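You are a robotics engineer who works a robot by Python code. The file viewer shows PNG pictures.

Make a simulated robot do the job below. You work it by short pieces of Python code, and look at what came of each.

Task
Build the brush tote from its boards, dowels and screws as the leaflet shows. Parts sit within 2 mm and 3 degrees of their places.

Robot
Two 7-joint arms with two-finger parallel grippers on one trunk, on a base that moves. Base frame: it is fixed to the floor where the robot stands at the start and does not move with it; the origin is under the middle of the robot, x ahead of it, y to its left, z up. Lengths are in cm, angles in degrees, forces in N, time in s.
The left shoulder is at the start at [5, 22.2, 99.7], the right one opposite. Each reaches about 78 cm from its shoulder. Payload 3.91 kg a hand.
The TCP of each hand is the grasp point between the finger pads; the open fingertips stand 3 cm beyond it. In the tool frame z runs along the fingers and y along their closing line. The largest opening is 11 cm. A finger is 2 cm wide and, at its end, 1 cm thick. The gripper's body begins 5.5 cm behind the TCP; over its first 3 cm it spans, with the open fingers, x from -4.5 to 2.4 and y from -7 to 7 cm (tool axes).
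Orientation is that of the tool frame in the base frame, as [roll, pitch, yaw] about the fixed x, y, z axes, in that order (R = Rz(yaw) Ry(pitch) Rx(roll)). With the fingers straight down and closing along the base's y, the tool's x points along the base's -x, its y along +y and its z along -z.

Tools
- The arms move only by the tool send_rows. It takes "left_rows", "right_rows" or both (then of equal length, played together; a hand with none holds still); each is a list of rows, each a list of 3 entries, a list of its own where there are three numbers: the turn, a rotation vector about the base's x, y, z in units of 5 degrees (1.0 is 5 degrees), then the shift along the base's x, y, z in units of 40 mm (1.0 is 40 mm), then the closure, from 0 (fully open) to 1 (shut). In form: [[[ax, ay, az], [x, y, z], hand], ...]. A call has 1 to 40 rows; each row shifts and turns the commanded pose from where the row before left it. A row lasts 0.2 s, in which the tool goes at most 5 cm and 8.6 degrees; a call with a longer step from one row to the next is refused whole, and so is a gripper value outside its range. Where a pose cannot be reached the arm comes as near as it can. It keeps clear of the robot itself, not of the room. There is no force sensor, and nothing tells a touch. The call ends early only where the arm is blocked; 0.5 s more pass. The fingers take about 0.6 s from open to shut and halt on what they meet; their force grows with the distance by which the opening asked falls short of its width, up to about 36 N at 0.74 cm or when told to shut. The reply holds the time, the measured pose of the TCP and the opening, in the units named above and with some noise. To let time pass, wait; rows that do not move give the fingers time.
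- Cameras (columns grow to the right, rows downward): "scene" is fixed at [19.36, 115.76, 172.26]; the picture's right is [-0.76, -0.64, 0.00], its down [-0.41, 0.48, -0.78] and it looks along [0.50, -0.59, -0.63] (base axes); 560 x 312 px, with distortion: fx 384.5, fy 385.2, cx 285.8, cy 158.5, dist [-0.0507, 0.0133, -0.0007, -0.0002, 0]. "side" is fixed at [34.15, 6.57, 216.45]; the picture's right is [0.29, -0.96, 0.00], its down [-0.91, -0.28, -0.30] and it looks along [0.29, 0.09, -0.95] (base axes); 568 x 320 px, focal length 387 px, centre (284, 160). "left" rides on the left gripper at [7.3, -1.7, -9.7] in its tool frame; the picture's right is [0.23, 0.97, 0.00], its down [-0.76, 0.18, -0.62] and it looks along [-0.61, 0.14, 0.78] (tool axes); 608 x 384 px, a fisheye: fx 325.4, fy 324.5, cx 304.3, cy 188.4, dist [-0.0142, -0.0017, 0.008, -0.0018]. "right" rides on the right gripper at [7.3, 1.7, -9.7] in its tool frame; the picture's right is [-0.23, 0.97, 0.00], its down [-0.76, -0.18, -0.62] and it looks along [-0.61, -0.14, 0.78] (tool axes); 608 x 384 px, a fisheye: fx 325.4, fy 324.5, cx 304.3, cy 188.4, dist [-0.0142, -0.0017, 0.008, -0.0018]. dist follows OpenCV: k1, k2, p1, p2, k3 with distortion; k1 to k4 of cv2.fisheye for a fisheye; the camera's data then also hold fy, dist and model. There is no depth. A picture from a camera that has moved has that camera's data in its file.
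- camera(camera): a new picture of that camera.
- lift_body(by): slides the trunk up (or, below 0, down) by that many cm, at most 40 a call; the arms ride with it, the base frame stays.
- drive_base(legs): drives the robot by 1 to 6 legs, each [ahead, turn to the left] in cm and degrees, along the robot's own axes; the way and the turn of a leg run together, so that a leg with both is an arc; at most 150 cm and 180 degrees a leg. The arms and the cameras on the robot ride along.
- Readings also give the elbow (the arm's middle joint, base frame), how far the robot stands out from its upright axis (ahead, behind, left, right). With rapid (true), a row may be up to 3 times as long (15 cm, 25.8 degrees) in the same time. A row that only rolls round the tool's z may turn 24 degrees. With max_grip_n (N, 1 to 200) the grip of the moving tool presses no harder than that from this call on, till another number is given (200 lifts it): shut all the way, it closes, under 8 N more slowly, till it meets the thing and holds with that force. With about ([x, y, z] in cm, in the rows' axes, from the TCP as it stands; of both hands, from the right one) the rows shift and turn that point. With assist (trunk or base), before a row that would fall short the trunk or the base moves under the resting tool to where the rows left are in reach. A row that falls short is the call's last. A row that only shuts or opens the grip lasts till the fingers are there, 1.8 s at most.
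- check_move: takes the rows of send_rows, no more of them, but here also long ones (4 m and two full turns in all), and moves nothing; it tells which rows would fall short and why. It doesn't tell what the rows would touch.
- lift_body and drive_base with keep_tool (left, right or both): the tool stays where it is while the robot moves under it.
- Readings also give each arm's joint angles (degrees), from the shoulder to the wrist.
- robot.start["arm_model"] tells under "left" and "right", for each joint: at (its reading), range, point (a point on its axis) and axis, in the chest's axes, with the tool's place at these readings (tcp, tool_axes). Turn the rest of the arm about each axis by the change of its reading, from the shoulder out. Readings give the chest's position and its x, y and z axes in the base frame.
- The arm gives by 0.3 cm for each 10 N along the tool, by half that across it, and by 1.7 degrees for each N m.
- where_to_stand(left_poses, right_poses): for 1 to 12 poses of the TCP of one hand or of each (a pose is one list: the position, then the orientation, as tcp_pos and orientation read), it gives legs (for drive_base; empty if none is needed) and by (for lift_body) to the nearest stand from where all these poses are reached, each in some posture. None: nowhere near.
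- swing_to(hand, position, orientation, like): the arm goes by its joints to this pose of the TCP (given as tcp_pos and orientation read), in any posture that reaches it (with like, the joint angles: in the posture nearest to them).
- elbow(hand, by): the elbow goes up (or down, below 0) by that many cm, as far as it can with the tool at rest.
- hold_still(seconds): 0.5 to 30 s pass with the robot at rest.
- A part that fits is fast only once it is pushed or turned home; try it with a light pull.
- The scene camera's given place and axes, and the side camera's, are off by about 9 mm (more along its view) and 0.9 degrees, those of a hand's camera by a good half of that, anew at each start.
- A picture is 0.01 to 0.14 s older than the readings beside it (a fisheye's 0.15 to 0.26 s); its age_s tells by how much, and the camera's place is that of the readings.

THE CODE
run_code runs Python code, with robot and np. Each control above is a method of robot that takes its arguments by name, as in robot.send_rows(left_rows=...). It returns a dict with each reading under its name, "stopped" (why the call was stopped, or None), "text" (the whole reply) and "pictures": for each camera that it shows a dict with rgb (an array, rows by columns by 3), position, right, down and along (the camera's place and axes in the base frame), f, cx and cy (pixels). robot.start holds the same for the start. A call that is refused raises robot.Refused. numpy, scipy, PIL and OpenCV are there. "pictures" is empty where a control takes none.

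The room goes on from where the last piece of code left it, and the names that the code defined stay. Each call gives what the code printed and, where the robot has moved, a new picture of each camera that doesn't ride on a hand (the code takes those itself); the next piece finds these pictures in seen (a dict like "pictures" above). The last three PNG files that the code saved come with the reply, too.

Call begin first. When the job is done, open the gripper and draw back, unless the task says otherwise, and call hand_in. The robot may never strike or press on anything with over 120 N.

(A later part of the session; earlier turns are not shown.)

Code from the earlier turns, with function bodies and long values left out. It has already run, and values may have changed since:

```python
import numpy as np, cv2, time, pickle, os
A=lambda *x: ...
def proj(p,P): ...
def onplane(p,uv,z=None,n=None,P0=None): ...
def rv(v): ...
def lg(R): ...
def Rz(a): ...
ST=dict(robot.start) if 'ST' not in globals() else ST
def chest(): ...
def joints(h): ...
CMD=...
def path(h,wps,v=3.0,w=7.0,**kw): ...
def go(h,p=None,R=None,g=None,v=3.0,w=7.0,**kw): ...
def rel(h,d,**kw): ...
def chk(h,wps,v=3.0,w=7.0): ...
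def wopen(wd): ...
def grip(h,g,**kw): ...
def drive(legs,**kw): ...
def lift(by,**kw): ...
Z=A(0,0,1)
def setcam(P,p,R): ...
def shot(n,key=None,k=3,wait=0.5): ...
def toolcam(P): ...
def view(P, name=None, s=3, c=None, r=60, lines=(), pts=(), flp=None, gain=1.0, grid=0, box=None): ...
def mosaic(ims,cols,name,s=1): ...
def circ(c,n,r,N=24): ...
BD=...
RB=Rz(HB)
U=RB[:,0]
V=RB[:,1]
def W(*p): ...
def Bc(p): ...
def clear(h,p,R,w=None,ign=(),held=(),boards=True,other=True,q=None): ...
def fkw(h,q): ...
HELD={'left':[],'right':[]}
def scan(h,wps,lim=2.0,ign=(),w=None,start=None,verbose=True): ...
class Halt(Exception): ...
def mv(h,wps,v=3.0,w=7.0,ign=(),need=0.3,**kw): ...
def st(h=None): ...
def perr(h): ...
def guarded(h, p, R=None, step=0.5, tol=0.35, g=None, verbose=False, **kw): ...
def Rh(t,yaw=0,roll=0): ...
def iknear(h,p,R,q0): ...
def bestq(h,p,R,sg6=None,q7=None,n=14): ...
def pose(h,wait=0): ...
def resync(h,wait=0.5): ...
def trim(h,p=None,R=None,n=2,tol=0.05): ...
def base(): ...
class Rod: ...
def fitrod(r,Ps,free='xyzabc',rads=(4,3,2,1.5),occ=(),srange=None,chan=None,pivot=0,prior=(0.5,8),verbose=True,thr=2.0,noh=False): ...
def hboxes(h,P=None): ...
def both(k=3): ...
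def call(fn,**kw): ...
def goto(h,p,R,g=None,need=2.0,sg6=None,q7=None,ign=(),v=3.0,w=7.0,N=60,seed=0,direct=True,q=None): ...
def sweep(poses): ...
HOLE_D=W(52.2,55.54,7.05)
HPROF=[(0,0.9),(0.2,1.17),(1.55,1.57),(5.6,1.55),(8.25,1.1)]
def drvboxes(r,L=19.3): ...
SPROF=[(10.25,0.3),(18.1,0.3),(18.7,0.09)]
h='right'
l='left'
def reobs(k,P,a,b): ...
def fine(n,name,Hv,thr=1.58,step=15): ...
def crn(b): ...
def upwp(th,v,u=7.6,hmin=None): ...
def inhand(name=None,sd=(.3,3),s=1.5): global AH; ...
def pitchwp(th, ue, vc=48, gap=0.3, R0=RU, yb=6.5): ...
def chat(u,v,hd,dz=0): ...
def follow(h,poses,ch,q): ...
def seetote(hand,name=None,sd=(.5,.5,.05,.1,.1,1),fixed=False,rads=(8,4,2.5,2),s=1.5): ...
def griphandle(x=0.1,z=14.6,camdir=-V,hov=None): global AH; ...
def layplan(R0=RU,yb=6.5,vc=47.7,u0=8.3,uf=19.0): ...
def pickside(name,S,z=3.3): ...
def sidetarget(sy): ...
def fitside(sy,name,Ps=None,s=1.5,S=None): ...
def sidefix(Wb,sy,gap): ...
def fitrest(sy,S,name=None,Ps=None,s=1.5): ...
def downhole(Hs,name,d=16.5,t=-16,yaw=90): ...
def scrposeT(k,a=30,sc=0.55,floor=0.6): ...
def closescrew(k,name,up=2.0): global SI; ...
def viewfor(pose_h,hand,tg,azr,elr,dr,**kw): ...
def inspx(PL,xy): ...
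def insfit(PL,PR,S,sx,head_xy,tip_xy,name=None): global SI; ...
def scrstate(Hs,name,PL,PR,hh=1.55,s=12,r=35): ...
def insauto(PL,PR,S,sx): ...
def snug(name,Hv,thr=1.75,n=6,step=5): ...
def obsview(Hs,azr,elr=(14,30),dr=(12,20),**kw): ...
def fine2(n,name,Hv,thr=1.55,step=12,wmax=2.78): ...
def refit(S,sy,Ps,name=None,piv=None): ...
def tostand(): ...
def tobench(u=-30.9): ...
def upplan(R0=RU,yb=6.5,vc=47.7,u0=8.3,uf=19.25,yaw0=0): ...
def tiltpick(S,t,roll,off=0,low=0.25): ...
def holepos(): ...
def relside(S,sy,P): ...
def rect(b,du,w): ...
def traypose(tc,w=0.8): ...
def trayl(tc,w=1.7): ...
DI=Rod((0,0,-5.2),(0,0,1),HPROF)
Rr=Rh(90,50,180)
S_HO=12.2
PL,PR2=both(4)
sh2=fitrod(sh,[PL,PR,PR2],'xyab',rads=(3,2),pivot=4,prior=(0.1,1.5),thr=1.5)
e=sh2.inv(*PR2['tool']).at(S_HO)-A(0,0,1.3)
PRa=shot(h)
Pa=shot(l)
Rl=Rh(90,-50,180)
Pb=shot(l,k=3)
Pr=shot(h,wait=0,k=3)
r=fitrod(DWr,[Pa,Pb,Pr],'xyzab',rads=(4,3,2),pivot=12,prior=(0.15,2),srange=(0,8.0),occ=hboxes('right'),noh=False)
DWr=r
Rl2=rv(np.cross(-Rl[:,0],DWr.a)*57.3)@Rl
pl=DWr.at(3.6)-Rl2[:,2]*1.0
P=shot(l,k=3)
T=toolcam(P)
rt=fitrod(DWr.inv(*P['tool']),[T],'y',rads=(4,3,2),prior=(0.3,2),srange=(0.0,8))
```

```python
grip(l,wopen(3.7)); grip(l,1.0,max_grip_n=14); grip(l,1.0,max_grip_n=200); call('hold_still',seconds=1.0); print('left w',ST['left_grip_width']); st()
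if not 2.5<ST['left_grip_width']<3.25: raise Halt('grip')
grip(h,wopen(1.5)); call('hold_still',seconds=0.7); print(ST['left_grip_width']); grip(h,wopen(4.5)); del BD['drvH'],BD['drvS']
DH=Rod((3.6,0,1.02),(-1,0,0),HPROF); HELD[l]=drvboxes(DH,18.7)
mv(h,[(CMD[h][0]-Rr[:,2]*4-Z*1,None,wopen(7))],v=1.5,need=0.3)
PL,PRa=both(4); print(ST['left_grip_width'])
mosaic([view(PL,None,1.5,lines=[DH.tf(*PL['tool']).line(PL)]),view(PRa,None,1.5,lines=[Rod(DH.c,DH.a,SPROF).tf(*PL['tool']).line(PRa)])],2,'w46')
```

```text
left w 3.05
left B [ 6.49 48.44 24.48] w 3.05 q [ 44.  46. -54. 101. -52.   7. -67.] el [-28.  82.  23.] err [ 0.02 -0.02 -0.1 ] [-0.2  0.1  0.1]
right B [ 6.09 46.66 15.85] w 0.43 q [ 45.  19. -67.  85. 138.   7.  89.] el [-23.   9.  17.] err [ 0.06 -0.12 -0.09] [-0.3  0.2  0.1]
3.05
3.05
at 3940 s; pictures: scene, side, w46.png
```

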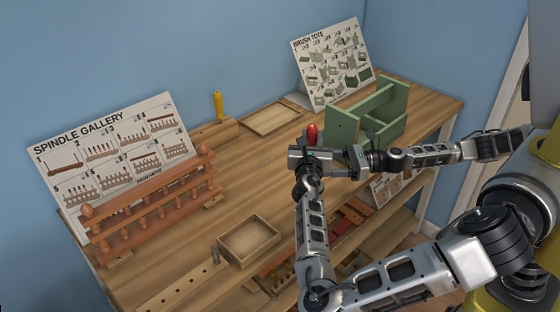

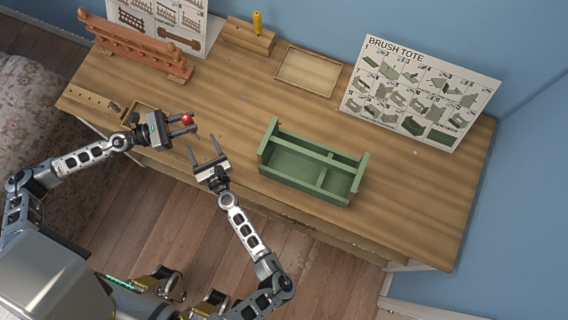

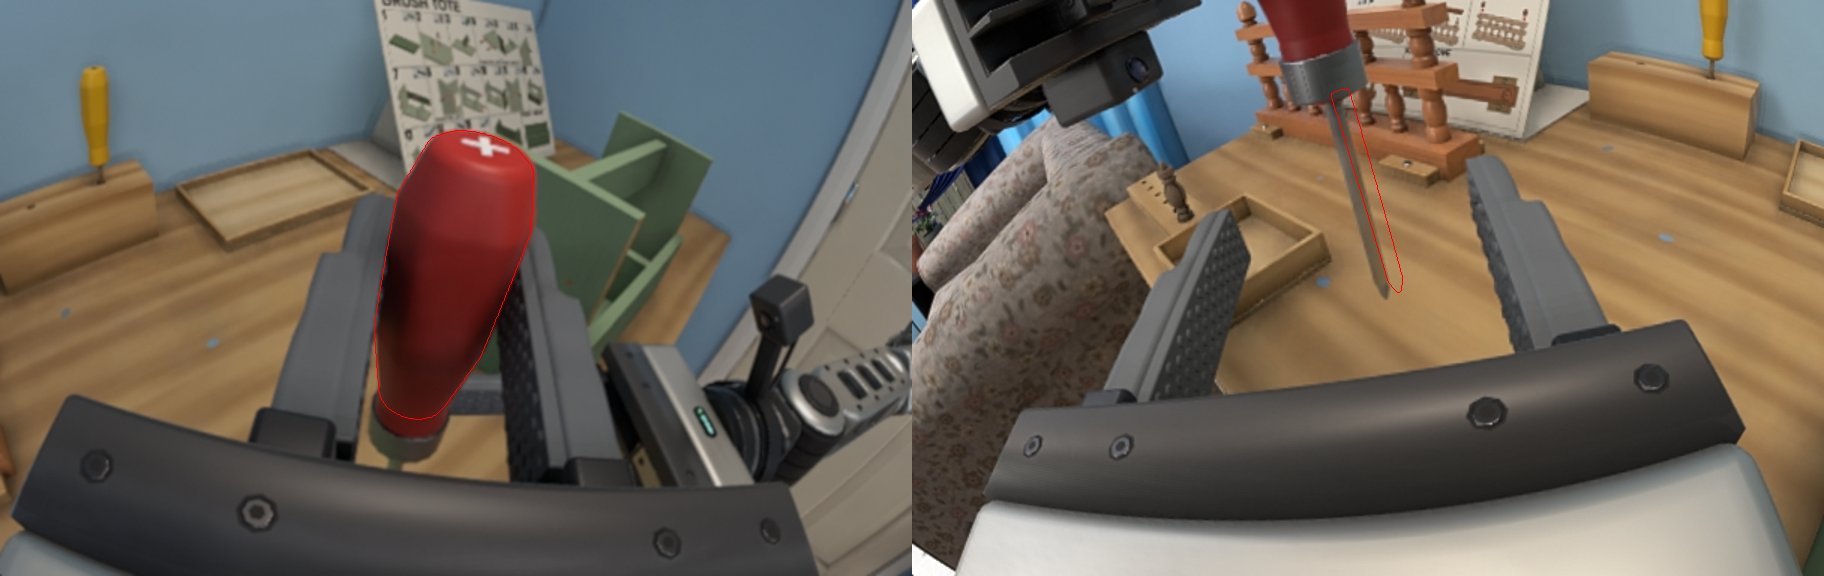

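```python
def inleft(PL,PR):
    p,R=PL['tool']; return setcam(PR,R.T@(PR['tool'][0]-p),R.T@PR['tool'][1])
Qs=[inleft(PL,PRa)]; TL=toolcam(PL)
mv(h,[(CMD[h][0]-Rr[:,2]*2-Z*1,None,None)],v=1.5,need=0.3)
p0,R0=CMD[l]; ax=p0+R0@DH.at(3.6)
for dy in (-25,35):
    R1=Rz(dy)@R0; wp=[(ax-R1@DH.at(3.6),R1,None)]
    t=chk(l,wp); d=scan(l,wp); print(dy,t[:100],d)
    if 'every row' in t and d>1.5:
        path(l,wp,1.5,4); PL_,PR_=both(3); Qs.append(inleft(PL_,PR_))
r0=Rod((3.6,0,0.8),(-1,0,-0.01),SPROF)
rs=fitrod(r0,Qs,'xyzab',rads=(8,5,3,2),pivot=3.6,prior=(0.3,2),thr=1.5,srange=(10.8,19)); print('tip',rs.at(18.7),'grip pt',rs.at(3.6), ST['left_grip_width'])
mosaic([view(Q,None,4,c=rs.at(14.5),r=(75,90),lines=[rs.line(Q)],gain=1.1) for Q in Qs],3,'w47')
```

```text
-25 every row is in reach 4.307737231981214
35 every row is in reach 4.24622288335707
Rod(c=[ 3.55 -0.01  0.99], a=[-1.    0.   -0.03]) n [131, 123, 127] med 0.37 
tip [-15.14   0.04   0.4 ] grip pt [-0.05  0.    0.87] 3.05
at 3947 s; pictures: scene, side, w47.png
```

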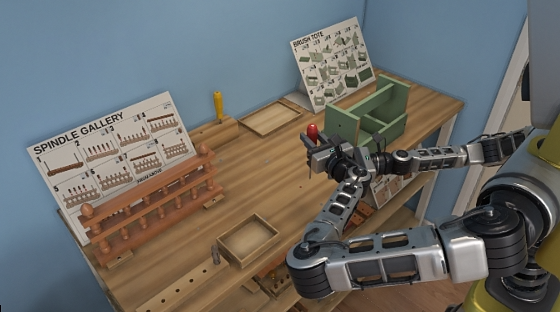

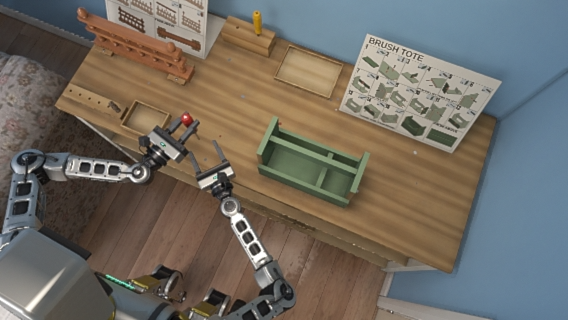

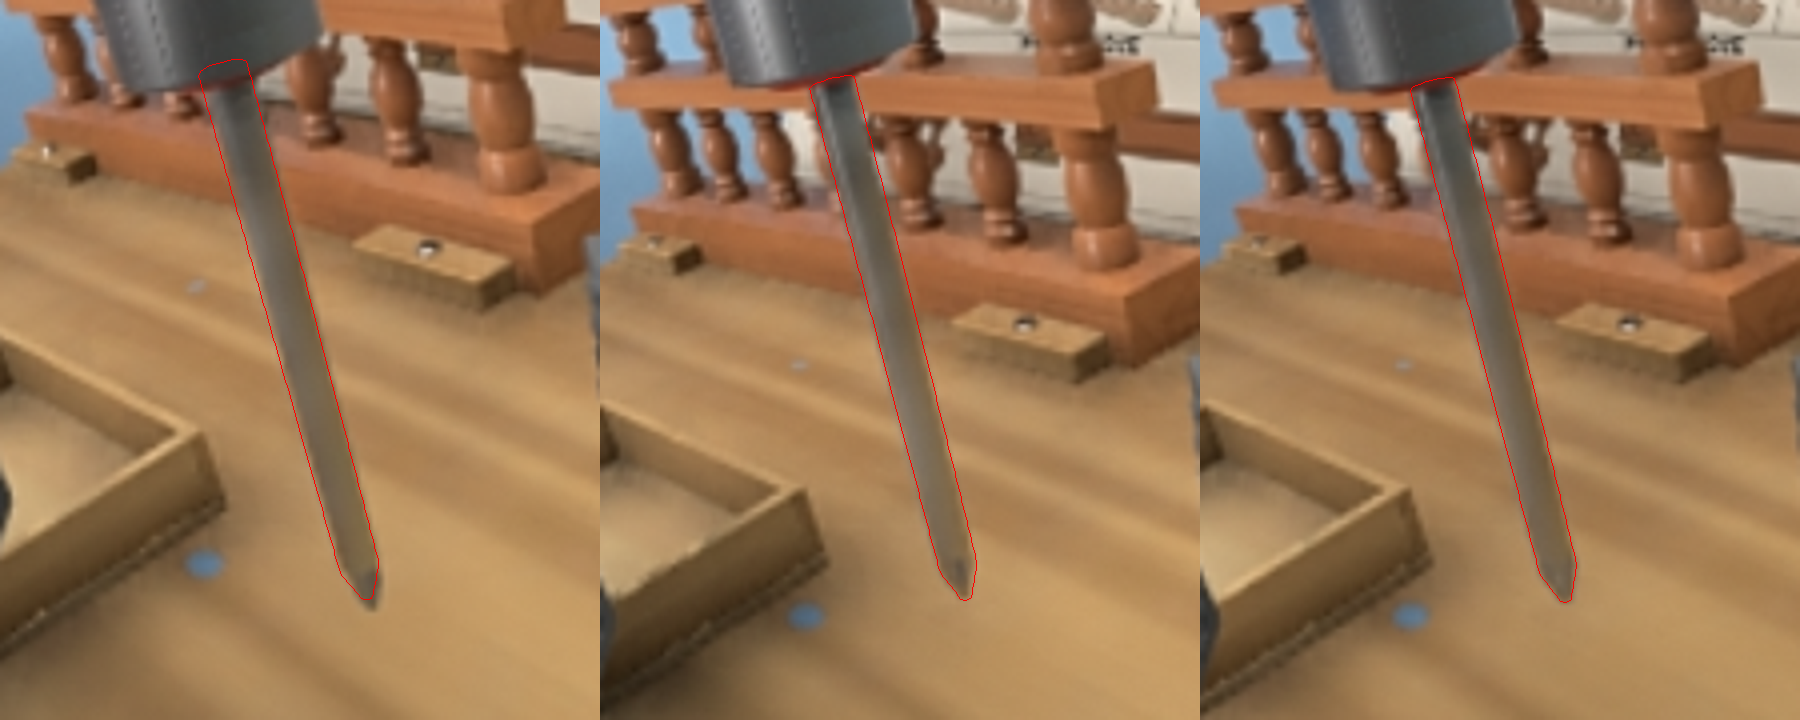

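```python
DH=Rod(rs.c,rs.a,HPROF); HELD[l]=drvboxes(DH,18.7)
Rins=Rh(90,0,180); Rins=rv(np.cross(Rins@DH.a,-Z)*57.3)@Rins; print(Rins@DH.a)
mv(h,[(CMD[h][0]-Rr[:,2]*5+Z*3,None,None)],v=2,need=1)
goto(h,W(-8,18,36),Rh(70,50,180),g=wopen(7),need=4,sg6=0,N=90); st(h)
goto(l,W(14,55,28),Rz(-10)@Rins,need=4,sg6=0); st(l)
(u0,v0),h0=base(); s=sweep([(u0,v0,h0),(-30.8,v0,h0)]); print(s)
```

```text
[-0.  0. -1.]
  near: fing/other4 1.8@0
right B [-8.04 17.94 35.86] w 7.03 q [ 72.  91. -60. 132. 113. -30. 164.] el [-42. -13.  38.] err [-0.04 -0.06 -0.14] [-0.1  0.  -0.3]
left B [13.99 55.   28.02] w 3.05 q [ 70.  45. -83. 101. -21. -45. -82.] el [-23.  81.  30.] err [-0.01  0.    0.02] [-0.1  0.1 -0.1]
(np.float64(5.2), 'left', ('body', 'gallery'), (-31, 39, 0))
at 3952 s; pictures: scene, side
```

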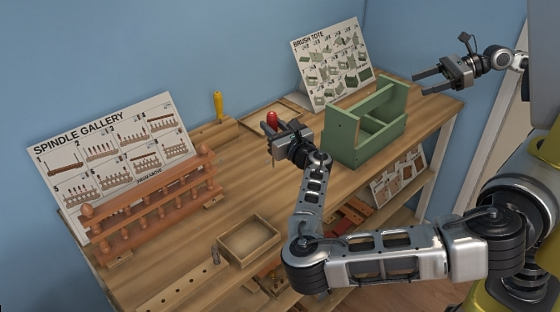

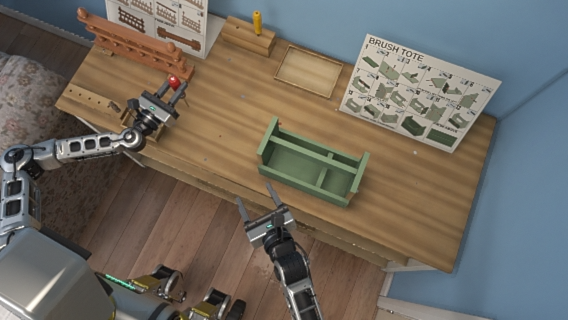

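```python
drive([[-30.8-u0,0]]); resync('left'); resync('right'); print(base()); st()
ptip=lambda w_:W(52.2,55.54,w_)-Rins@DH.at(18.7)
keep=ST['chest position'].copy() if hasattr(ST['chest position'],'copy') else list(ST['chest position'])
for dz in (-10,-13,-16):
    ST['chest position']=A(keep)+Z*dz
    for w_ in (9.0,0.73):
        q=iknear(l,ptip(w_),Rins,joints(l)); cl=clear(l,ptip(w_),Rins,None,('stand',),HELD[l],q=q); cl={k:v for k,v in cl.items() if k!=('held:drvS','table')}; k=min(cl,key=cl.get)
        print(dz,w_,q.round(0),k,round(cl[k],1),Bc(fkw(l,q)[2][3]).round(0))
    q=iknear(h,*CMD[h],joints(h)); cl=clear(h,*CMD[h],q=q); k=min(cl,key=cl.get); print('   right',q.round(0),k,round(cl[k],1))
ST['chest position']=keep
```

```text
base [28.47, 42.07, -5.9] [66.4, 29.3, 48.4, 58.3]
(array([-30.58,  38.93]), np.float64(0.16278102623719615))
left B [32.13 54.97 28.01] w 3.05 q [ 70.  45. -83. 101. -21. -45. -82.] el [-4. 81. 30.] err [-0.16  0.02  0.  ] [0.  0.1 0.1]
right B [10.22 18.18 35.89] w 7.03 q [ 72.  91. -60. 132. 113. -30. 164.] el [-24. -13.  38.] err [-0.01  0.06 -0.08] [ 0. -0.  0.]
-10 9.0 [ 85.   4. -80.  20. -24. -16. -77.] ('body', 'gallery') 3.5 [ 4. 61. 25.]
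ik miss 0.7259066628497947 0.43891263964964244
-10 0.73 [ 77.  -2. -63.   9. -78. -14. -40.] ('body', 'leaf2') 2.6 [ 3. 59. 21.]
   right [ 159.   82. -129.  124.  124.  -40.  170.] ('fing', 'endA') 14.2
-13 9.0 [ 88.   5. -82.  22. -11. -17. -87.] ('body', 'gallery') 3.5 [ 4. 62. 23.]
ik miss 0.2195712411023844 0.12158776409693567
-13 0.73 [ 81.  -2. -82.   8. -55. -14. -44.] ('body', 'leaf2') 2.6 [ 4. 58. 20.]
   right [ 162.   78. -129.  120.  128.  -42.  170.] ('fing', 'endA') 14.2
-16 9.0 [ 91.   5. -84.  22.  -0. -16. -96.] ('body', 'gallery') 3.5 [ 4. 62. 22.]
-16 0.73 [ 83.   2. -79.  16. -36. -15. -66.] ('body', 'leaf2') 2.6 [ 4. 60. 18.]
   right [ 163.   75. -126.  116.  132.  -45.  170.] ('fing', 'endA') 14.2
at 3954 s; pictures: scene, side
```

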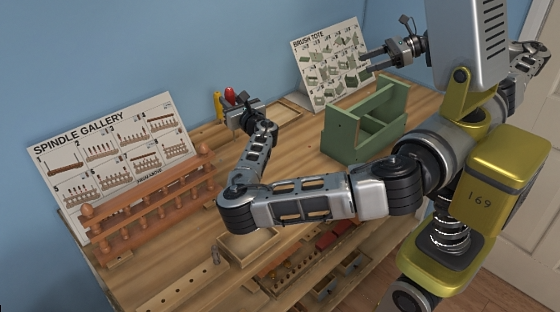

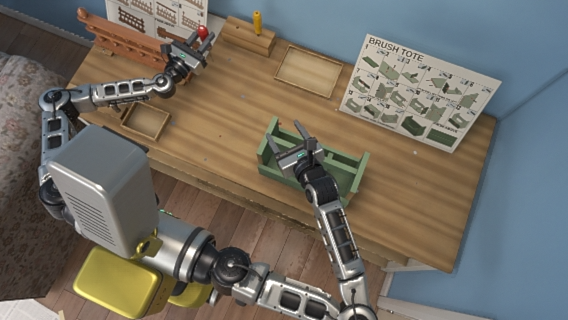

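```python
keep=A(ST['chest position']); jq=ST['right_joint angles']
try:
    ST['chest position']=keep-Z*18
    ST['right_joint angles']=[130,20,-100,60,0,40,0]
    vs=viewfor((ptip(8.2),Rins),h,HOLE_D+Z*0.5,(30,85),(15,45),(22,38),need=4.5,N=900,top=5,pts=[HOLE_D+Z*2])
finally:
    ST['chest position']=keep; ST['right_joint angles']=jq
for x in vs[:5]:
    q=iknear(h,x[1],x[2],x[3]); print(q.round(0))
```

```text
at 3954 s; pictures: none, as the robot has not moved
```

```python
goto(h,W(24,28,56),Rh(75,35,180),need=6,sg6=0,N=90); st(h)
def clr(hh):
    cl=clear(hh,*CMD[hh],None,(),HELD[hh],q=joints(hh)); k=min(cl,key=cl.get); return k,round(cl[k],1)
def elbclr(hh,dz):
    keep=A(ST['chest position'])
    try:
        ST['chest position']=keep+Z*dz; p,R=CMD[hh]; cl=clear(hh,p+Z*dz,R,None,(),HELD[hh],q=joints(hh),other=False); k=min(cl,key=cl.get); return k,round(cl[k],1)
    finally: ST['chest position']=keep
print(elbclr(h,-18))
```

```text
right B [23.98 28.02 55.87] w 7.03 q [ 101.   43.  -59.   98.   73.  -58. -153.] el [-3. -2. 44.] err [-0.02  0.02 -0.13] [-0.2 -0.1 -0.1]
(('upper', 'endB'), np.float64(6.1))
at 3967 s; pictures: scene, side
```

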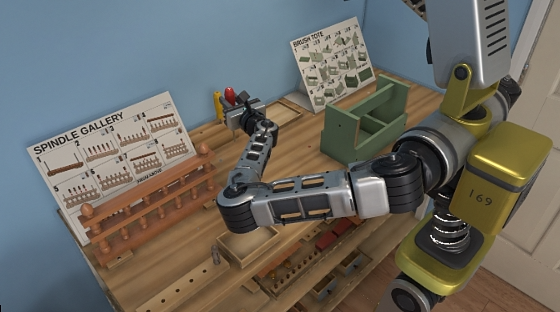

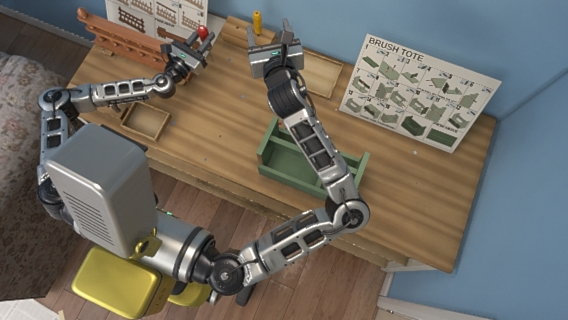

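```python
lift(-9,keep_tool='both'); resync('left'); resync('right'); st(); print(clr(l),clr(h))
if min(clr(l)[1],clr(h)[1])>4.5:
    lift(-9,keep_tool='both'); resync('left'); resync('right'); st(); print(clr(l),clr(h))
print(Bc(chest()[0]))
```

```text
chest [28.97, 41.79, 114.89] [-38.9, 9.3]
left B [32.16 54.98 28.01] w 3.05 q [ 82.  47. -83. 104.  -5. -47. -92.] el [-4. 81. 26.] err [-0.09 -0.05 -0.02] [-0.  0.  0.]
right B [24.   28.05 55.82] w 7.03 q [ 112.   34.  -58.   82.   80.  -65. -160.] el [-2.  1. 40.] err [-0.02  0.06 -0.11] [-0.   0.1 -0.1]
(('body', 'gallery'), np.float64(5.1)) (('upper', 'endB'), np.float64(16.7))
chest [29.09, 41.66, 105.91] [-29.9, 18.3]
left B [32.26 54.99 27.91] w 3.05 q [  95.   46.  -82.  102.   13.  -47. -103.] el [-4. 81. 22.] err [-0.01 -0.07 -0.14] [-0.   0.   0.1]
right B [23.97 28.04 55.89] w 7.03 q [ 125.   23.  -56.   56.   84.  -72. -172.] el [-3.  7. 37.] err [-0.02 -0.03 -0.09] [-0.  -0.   0.1]
(('body', 'gallery'), np.float64(5.1)) (('upper', 'endB'), np.float64(16.4))
[-30.46  38.76  19.91]
at 3973 s; pictures: scene, side
```

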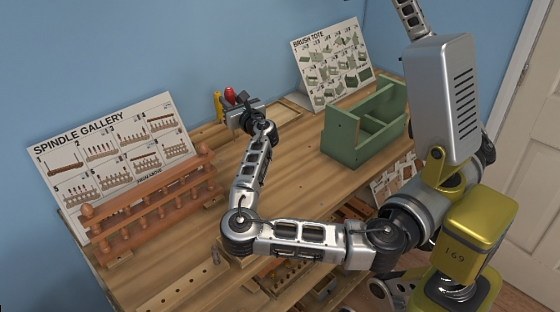

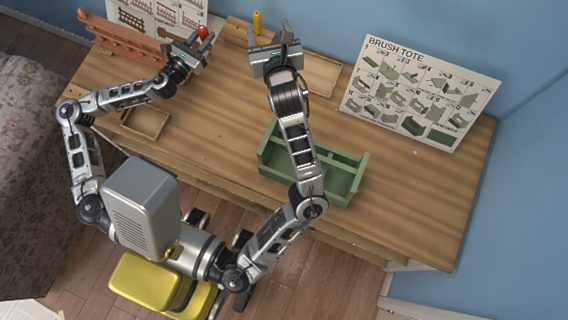

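```python
Ps=[]
for du,dv in ((-12,-3.5),(-7,-3.0)):
    mv(l,[(ptip(9.8)+U*du+V*dv,Rins,None)],v=1.5,w=4,need=1.5); st(l); Ps.append(shot(l,k=3))
mosaic([view(P,None,1.5,lines=[circ(HOLE_D,Z,0.52)]) for P in Ps]+[view(P,None,12,c=HOLE_D,r=(38,24),flp=False,lines=[circ(HOLE_D,Z,0.52)],grid=10) for P in Ps],2,'w48')
```

```text
left B [39.34 52.1  24.76] w 3.05 q [ 91.  28. -83.  82.   3. -53. -98.] el [ 1. 73. 21.] err [ 0.02  0.06 -0.16] [0.  0.2 0.2]
left B [44.3  52.53 24.84] w 3.05 q [ 91.  22. -83.  64.   3. -42. -99.] el [ 3. 70. 21.] err [-0.03 -0.01 -0.08] [0.  0.1 0.3]
at 3976 s; pictures: scene, side, w48.png
```

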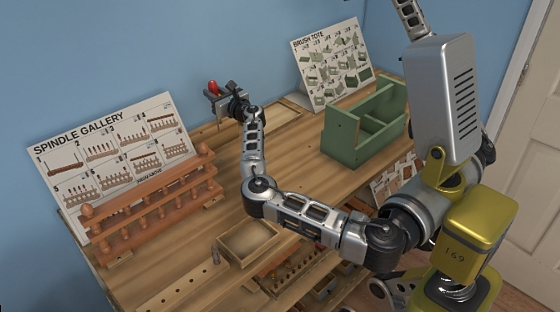

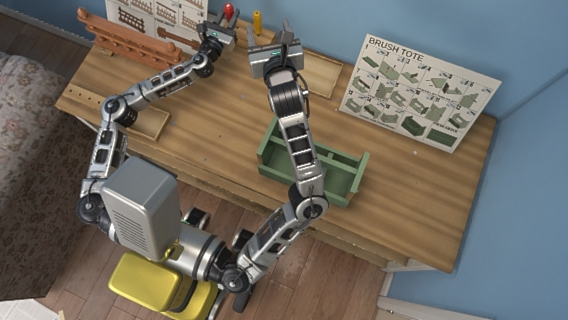

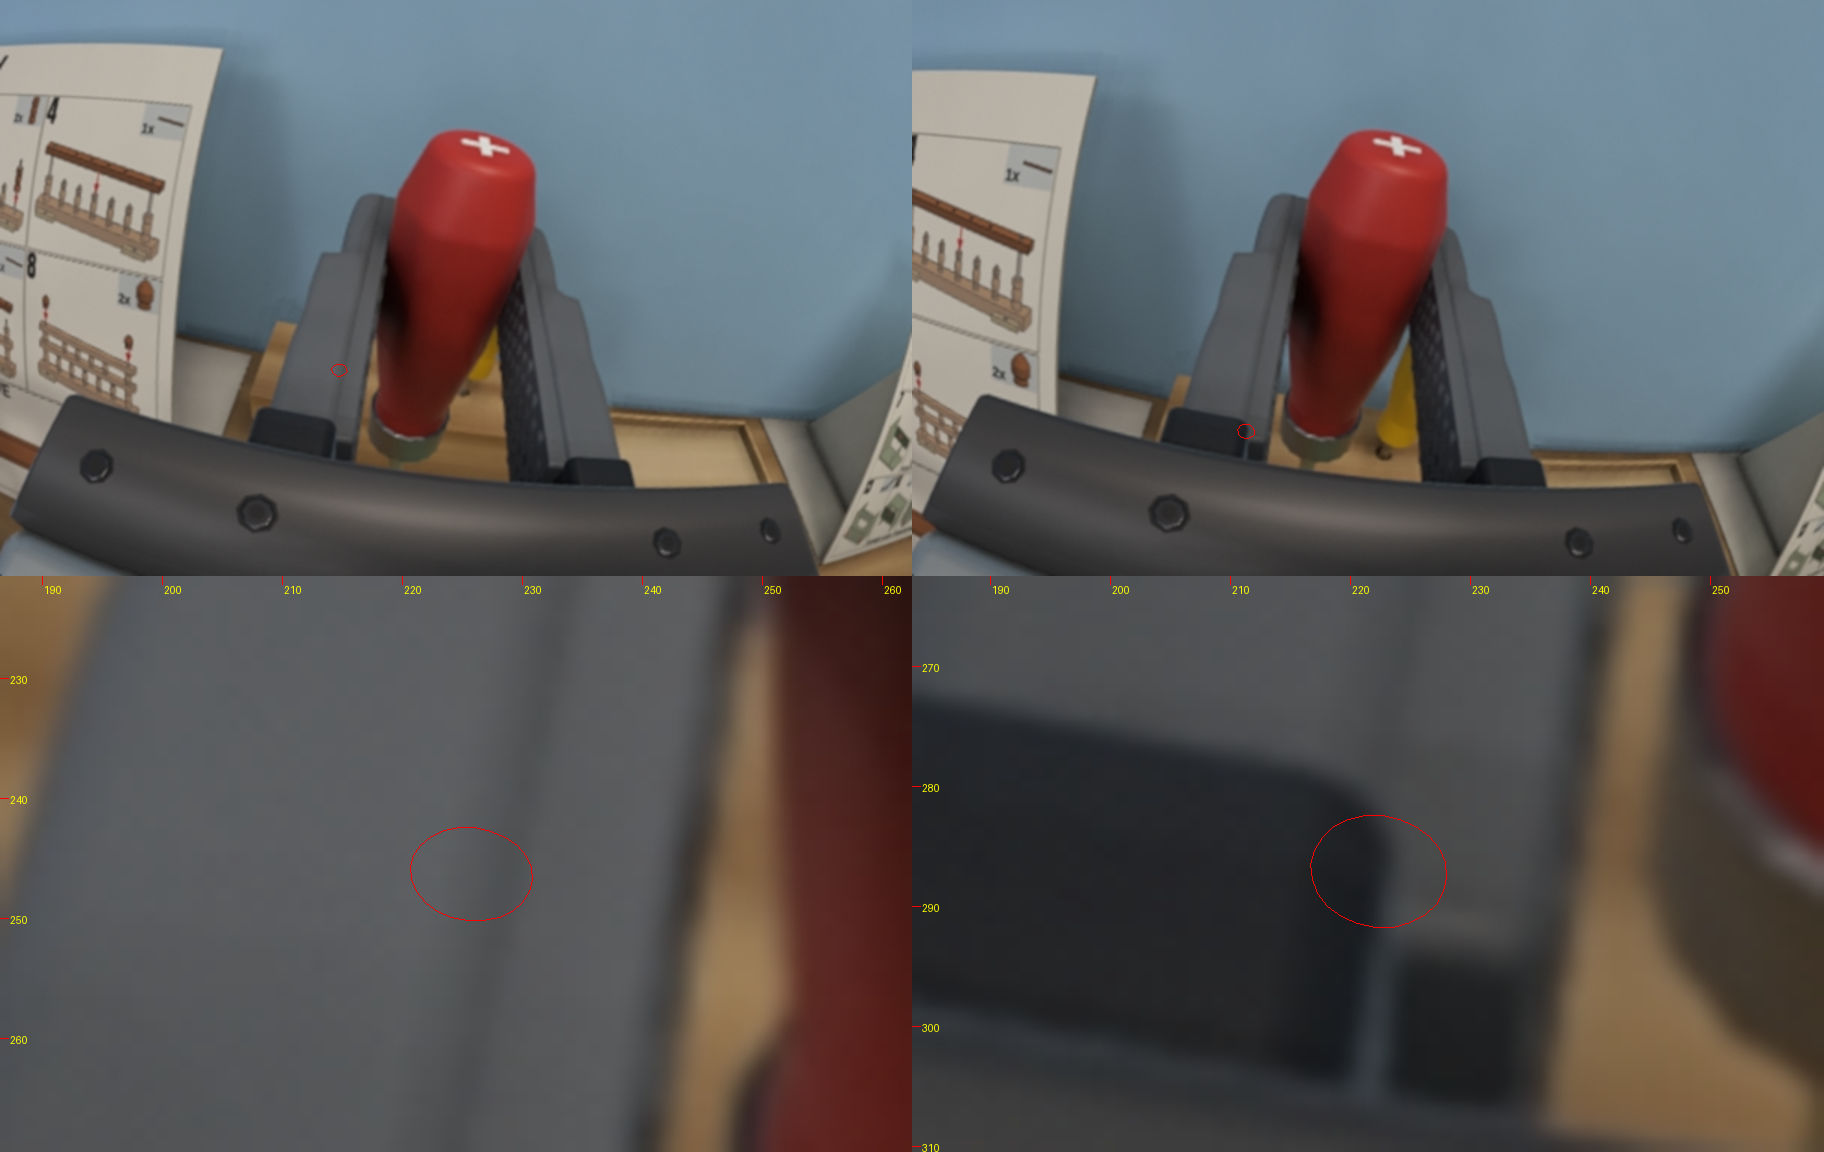

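```python
Ps=[]
P0=toolcam(shot(l,wait=0))
for du,dv,dy in ((-7,0.5,13),(-10,-7,-9)):
    R1=Rz(dy)@Rins; p1=W(52.2+du,55.54+dv,9.8)-R1@DH.at(18.7)
    print(proj(P0,(R1.T@(HOLE_D-p1))[None]))
    mv(l,[(p1,R1,None)],v=1.5,w=3,need=1.5); st(l); Ps.append(shot(l,k=3))
mosaic([view(P,None,1.5,lines=[circ(HOLE_D,Z,0.52)]) for P in Ps]+[view(P,None,12,c=HOLE_D,r=(38,24),flp=False,lines=[circ(HOLE_D,Z,0.52)],grid=10) for P in Ps],2,'w49')
```

```text
[[277.04 299.55]]
left B [44.29 55.87 24.95] w 3.05 q [ 92.  19. -83.  61.   1. -55. -98.] el [ 3. 69. 21.] err [-0.06  0.03  0.03] [-0.   0.3  0.2]
[[169.48 262.19]]
left B [41.14 48.71 24.78] w 3.0 q [  90.   25.  -82.   74.    4.  -40. -100.] el [ 3. 72. 20.] err [-0.2   0.03 -0.14] [-0.  -0.2  0.1]
at 3981 s; pictures: scene, side, w49.png
```

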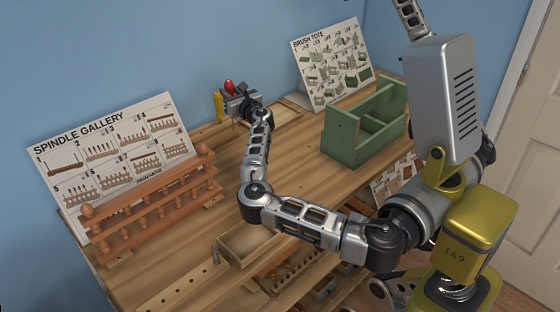

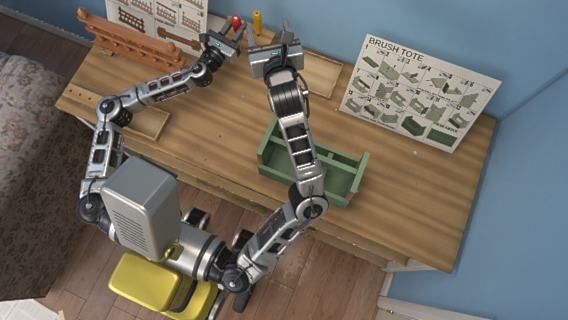

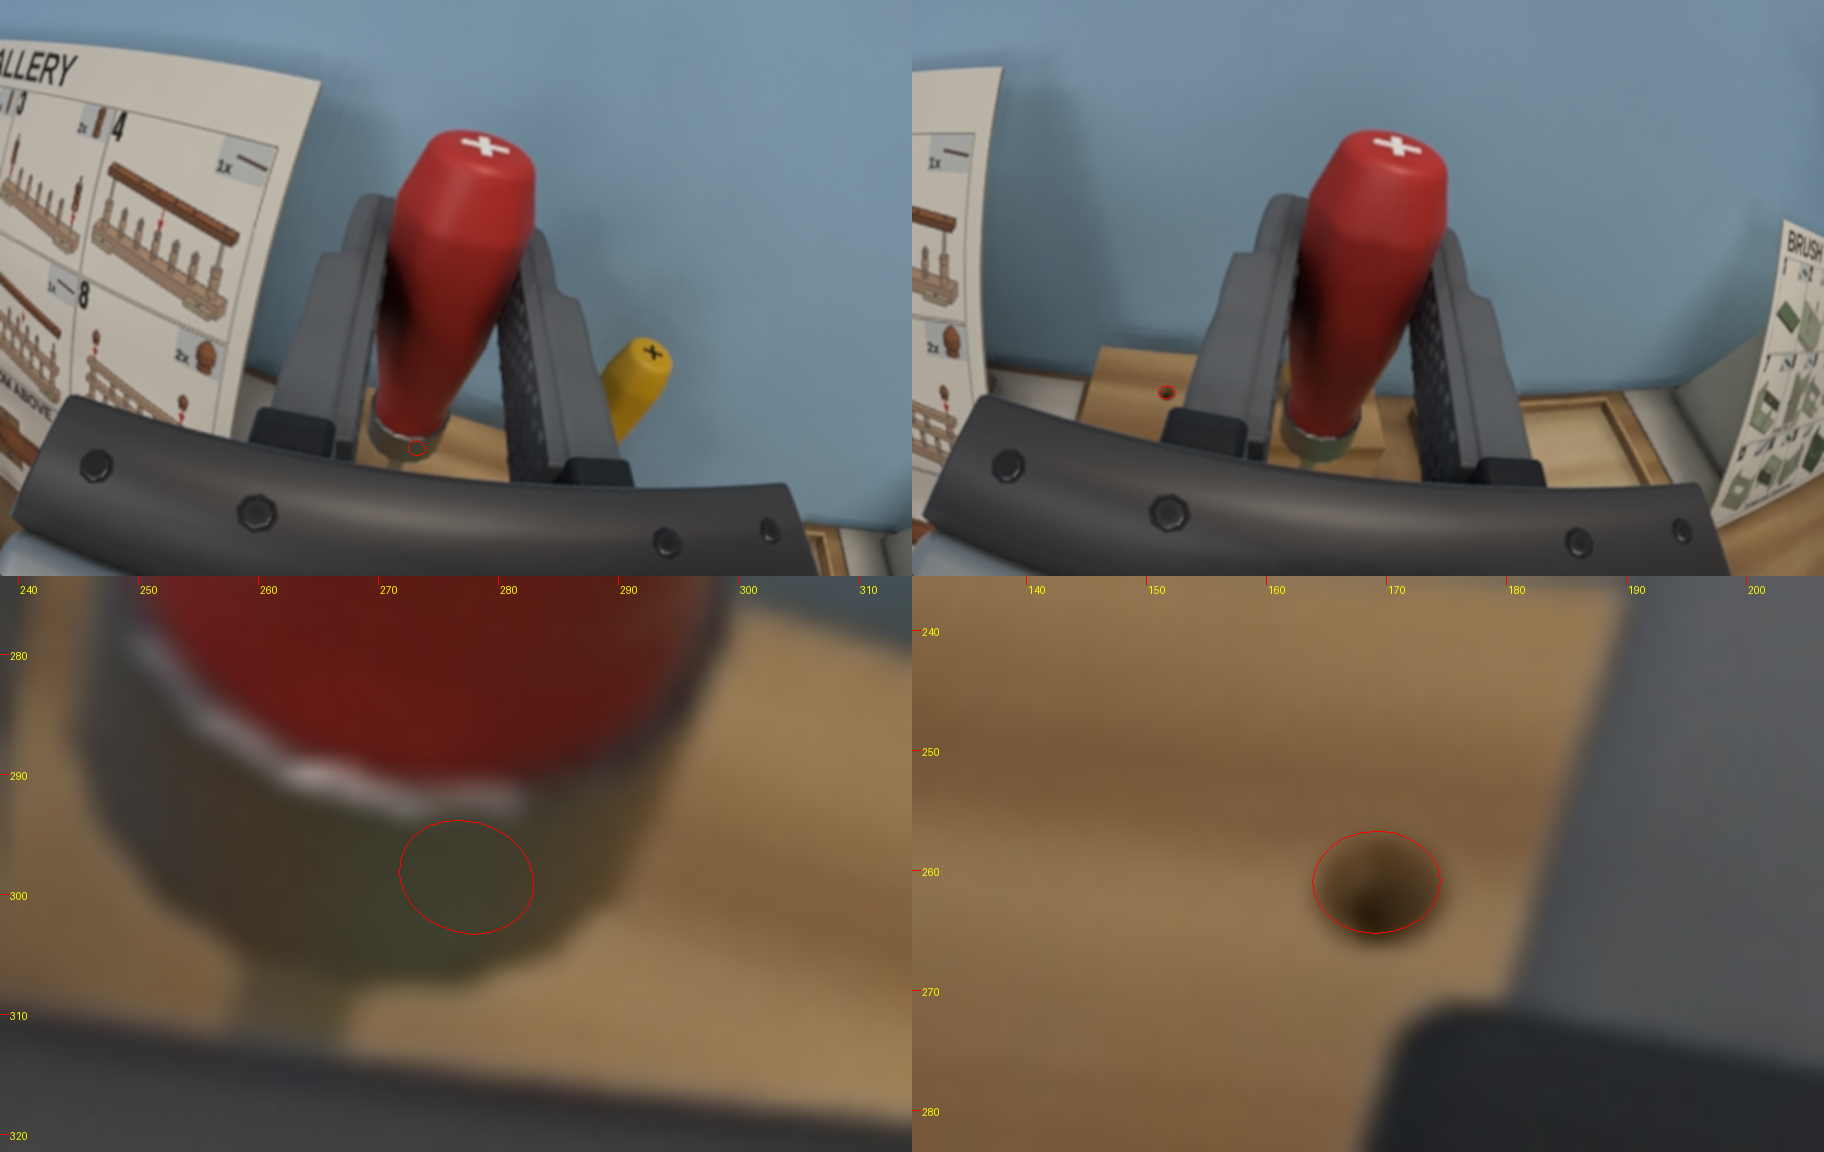

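```python
Hn=onplane(Ps[1],A(169.6,262.0),HOLE_D[2])[0]; print(Bc(Hn)); HD=(Hn+HOLE_D)/2
ptip=lambda w_:HD+Z*(w_-7.05)-Rins@DH.at(18.7)
mv(l,[(ptip(9.8)-U*6,Rins,None),(ptip(9.3),Rins,None),(ptip(8.3),Rins,None)],v=1.2,w=3,need=0.5); trim(l,ptip(8.3),Rins,n=2); st(l)
print(chk(l,[(CMD[l][0]-Z*4,CMD[l][1],None),(CMD[l][0]-Z*7.8,CMD[l][1],None)]))
P=shot(l,k=3); T=toolcam(P); r1=fitrod(DH,[T],'xy',rads=(3,2),prior=(0.1,1),srange=(0,8)); 
Pr=shot(h,k=4,wait=0); Tp=pose(l); print(Bc(Tp[0]+Tp[1]@DH.at(18.7)),Bc(HD))
mosaic([view(T,None,1.5,lines=[DH.line(T),Rod(DH.c,DH.a,SPROF).line(T)]),view(Pr,None,9,c=HD+Z*3,r=(50,32),flp=False,lines=[circ(HD,Z,0.52)])],2,'w50')
```

```text
[52.08 55.49  7.05]
  near: held:drvS/stand 1.1@2
left B [51.34 55.55 23.48] w 3.02 q [  91.    6.  -82.   23.    2.  -17. -100.] el [ 4. 63. 21.] err [0.07 0.03 0.06] [-0.   0.1 -0.1]
every row is in reach
Rod(c=[3.66 0.01 0.99], a=[-1.    0.   -0.03]) n [139] med 0.39 
[52.32 55.52  8.38] [52.14 55.51  7.05]
at 3987 s; pictures: scene, side, w50.png
```

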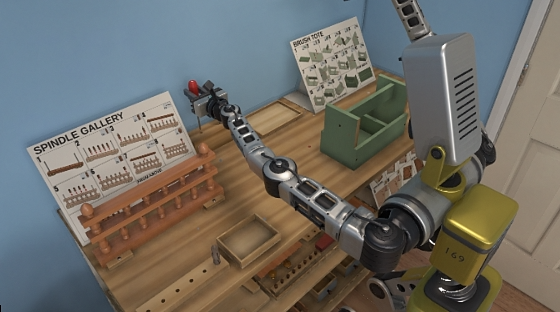

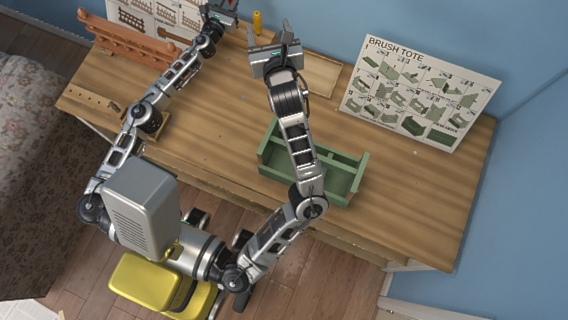

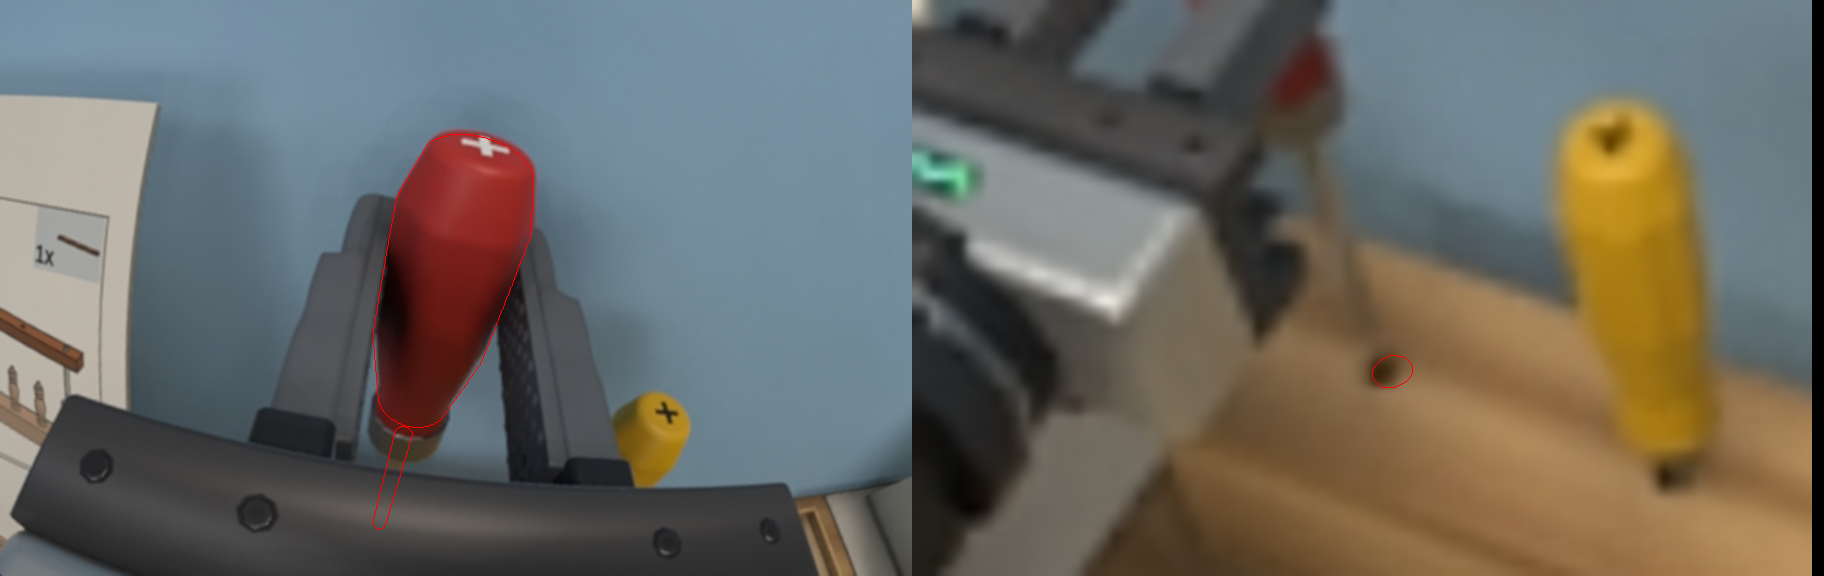

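```python
rel(l,-U*0.1,v=0.5)
ok=guarded(l,CMD[l][0]-Z*2.7,step=0.3,tol=0.25,verbose=True); print(ok); st(l)
Pr=shot(h,k=4); P=shot(l,k=2,wait=0); T=toolcam(P); Tp=pose(l); print(Bc(Tp[0]+Tp[1]@DH.at(18.7)))
mosaic([view(T,None,1.5,lines=[DH.line(T),Rod(DH.c,DH.a,SPROF).line(T)]),view(Pr,None,9,c=HD+Z*3,r=(50,32),flp=False)],2,'w51')
```

```text
lag [-0.04, 0.09, -0.02, 0.06, 0.07, 0.14, 0.0, -0.01, 0.03]
True
left B [51.11 55.5  20.69] w 3.02 q [ 88.   6. -80.  25.  -8. -18. -92.] el [ 4. 63. 20.] err [-0.06 -0.02 -0.03] [-0.  -0.  -0.2]
[52.1  55.46  5.6 ]
at 3993 s; pictures: scene, side, w51.png
```

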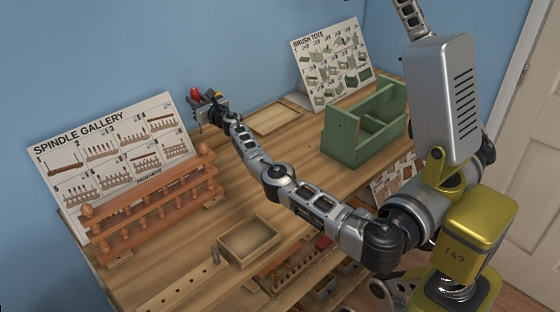

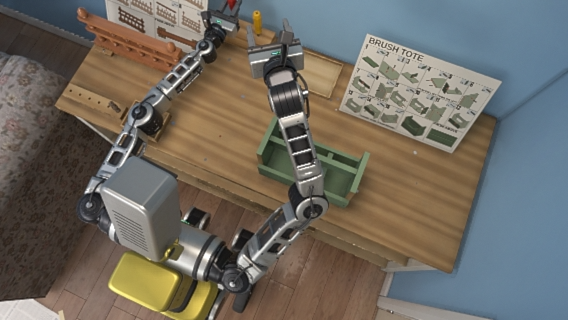

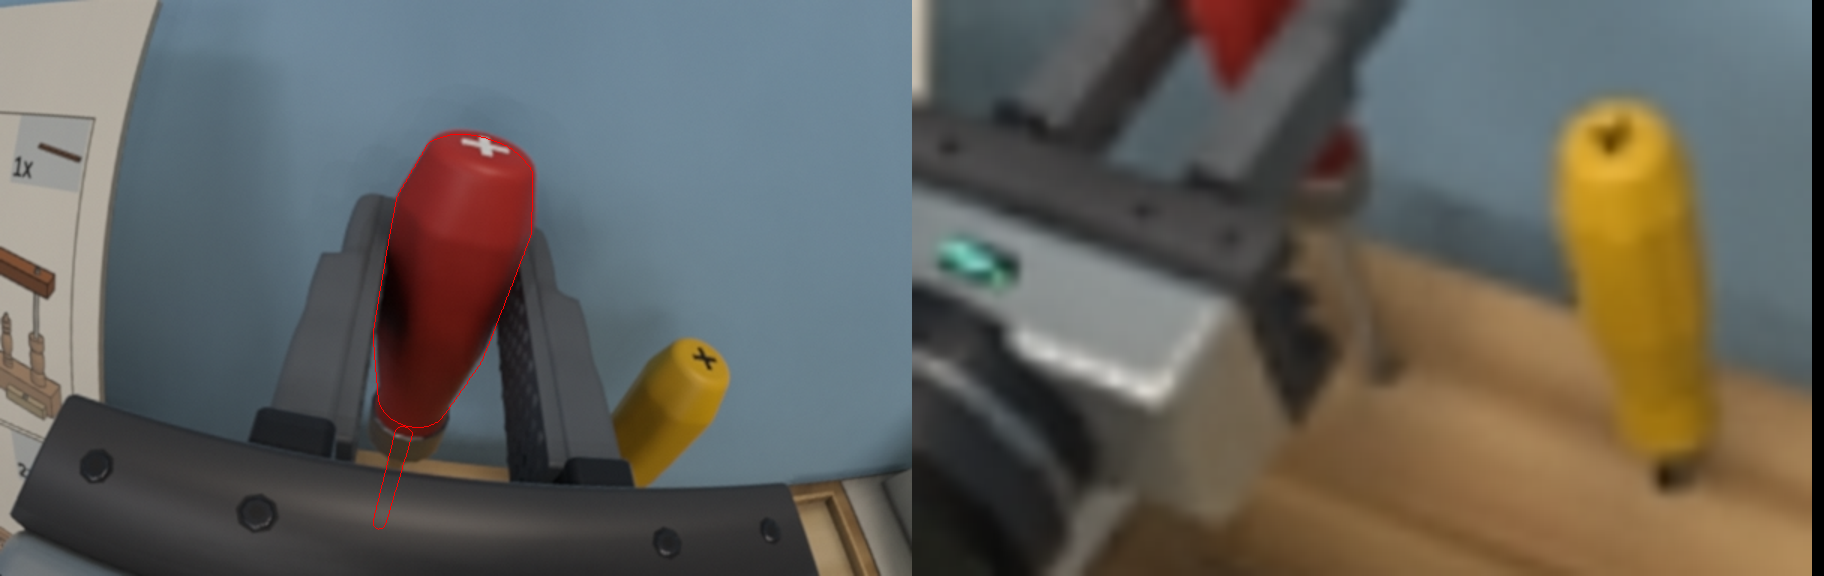

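```python
print(scan(l,[(CMD[l][0]-Z*5.2,CMD[l][1])],ign=(('held:drvS','stand'),('held:drvS','table'))))
ok=guarded(l,CMD[l][0]-Z*4.2,step=0.6,tol=0.3,verbose=True); print(ok)
if ok: ok=guarded(l,CMD[l][0]-Z*1.25,step=0.25,tol=0.22,verbose=True); print(ok)
st(l); Tp=pose(l); print(Bc(Tp[0]+Tp[1]@DH.at(18.7)),Bc(Tp[0]+Tp[1]@DH.at(0)))
Pr=shot(h,k=4); P=shot(l,k=2,wait=0); T=toolcam(P)
mosaic([view(T,None,1.5,lines=[DH.line(T),Rod(DH.c,DH.a,SPROF).line(T)]),view(Pr,None,9,c=HD+Z*3,r=(50,32),flp=False)],2,'w52')
```

```text
near: held:drvH/stand 1.6@0
1.649995274558656
  lag [0.0, 0.1, -0.09, 0.01, 0.07, 0.06, -0.03]
True
  contact: step 1/5 lag [0.27]
False
left B [51.38 55.6  16.48] w 3.02 q [ 84.   5. -78.  22. -24. -17. -79.] el [ 4. 62. 17.] err [0.22 0.08 0.21] [-0.  -0.  -0.2]
[52.16 55.52  1.32] [52.17 55.53 20.02]
at 3998 s; pictures: scene, side, w52.png
```

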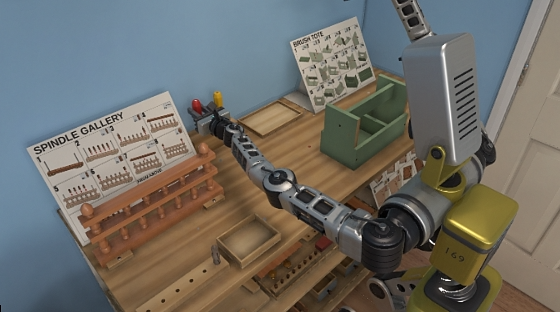

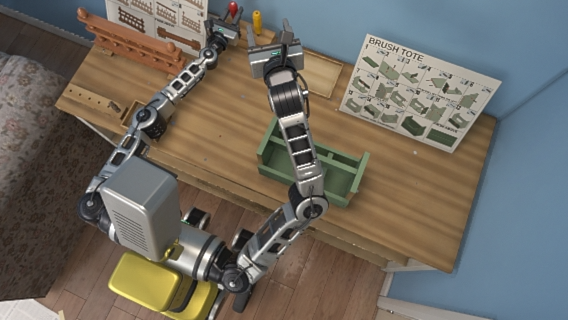

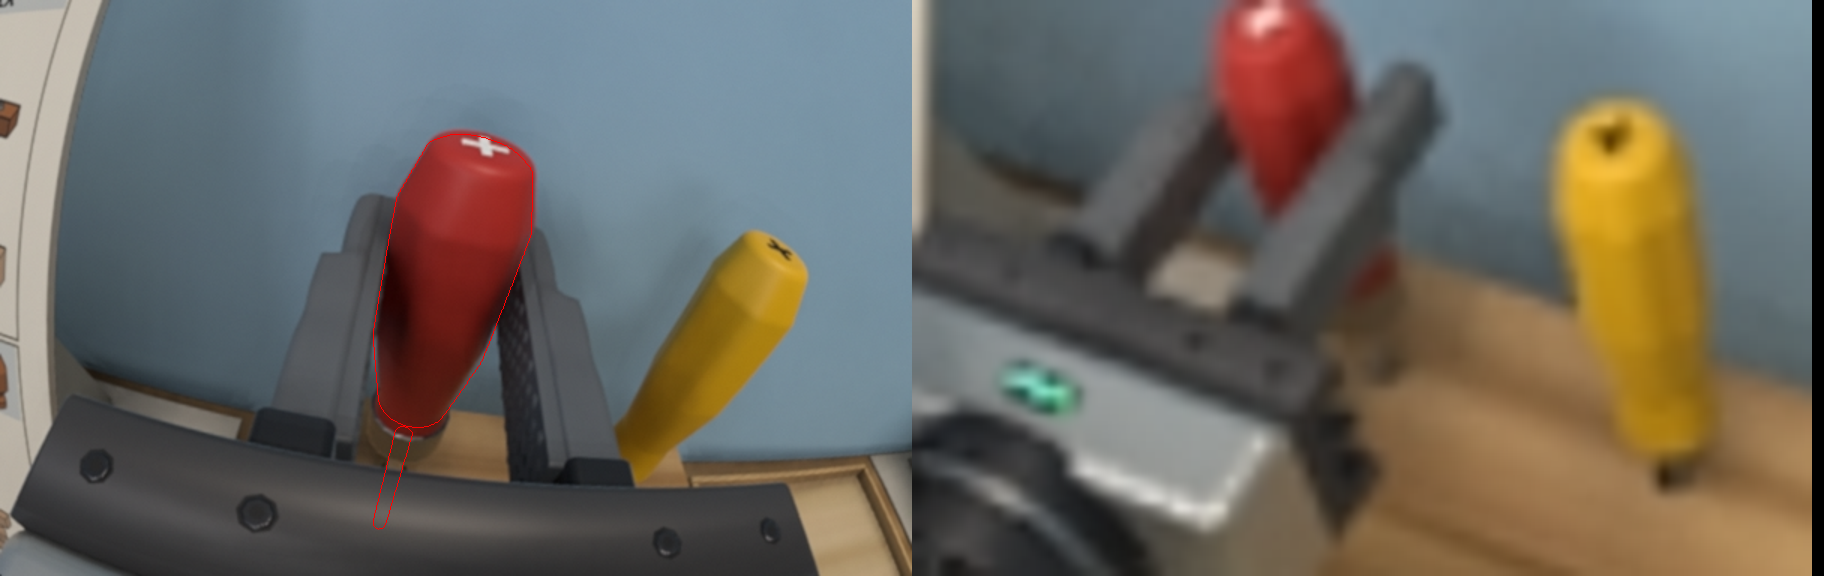

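```python
for i in range(5):
    rel(l,-Z*0.2,v=0.5); call('hold_still',seconds=0.5); Tp=pose(l); e=perr(l)@RB; print(e,Bc(Tp[0]+Tp[1]@DH.at(0)),lg(CMD[l][1]@Tp[1].T)@RB)
    if e[2]>0.38: break
```

```text
[ 0.06 -0.01 -0.01] [52.22 55.52 19.69] [ 0.06 -0.03  0.  ]
[ 0.11  0.2  -0.04] [52.18 55.68 19.47] [ 0.05 -0.01 -0.07]
[0.08 0.2  0.14] [52.15 55.71 19.44] [ 0.05  0.13 -0.01]
[-0.06 -0.03  0.31] [52.06 55.54 19.45] [-0.17  0.24  0.  ]
[-0.13  0.01  0.58] [51.96 55.55 19.42] [-0.17  0.49 -0.01]
at 4003 s; pictures: scene, side
```

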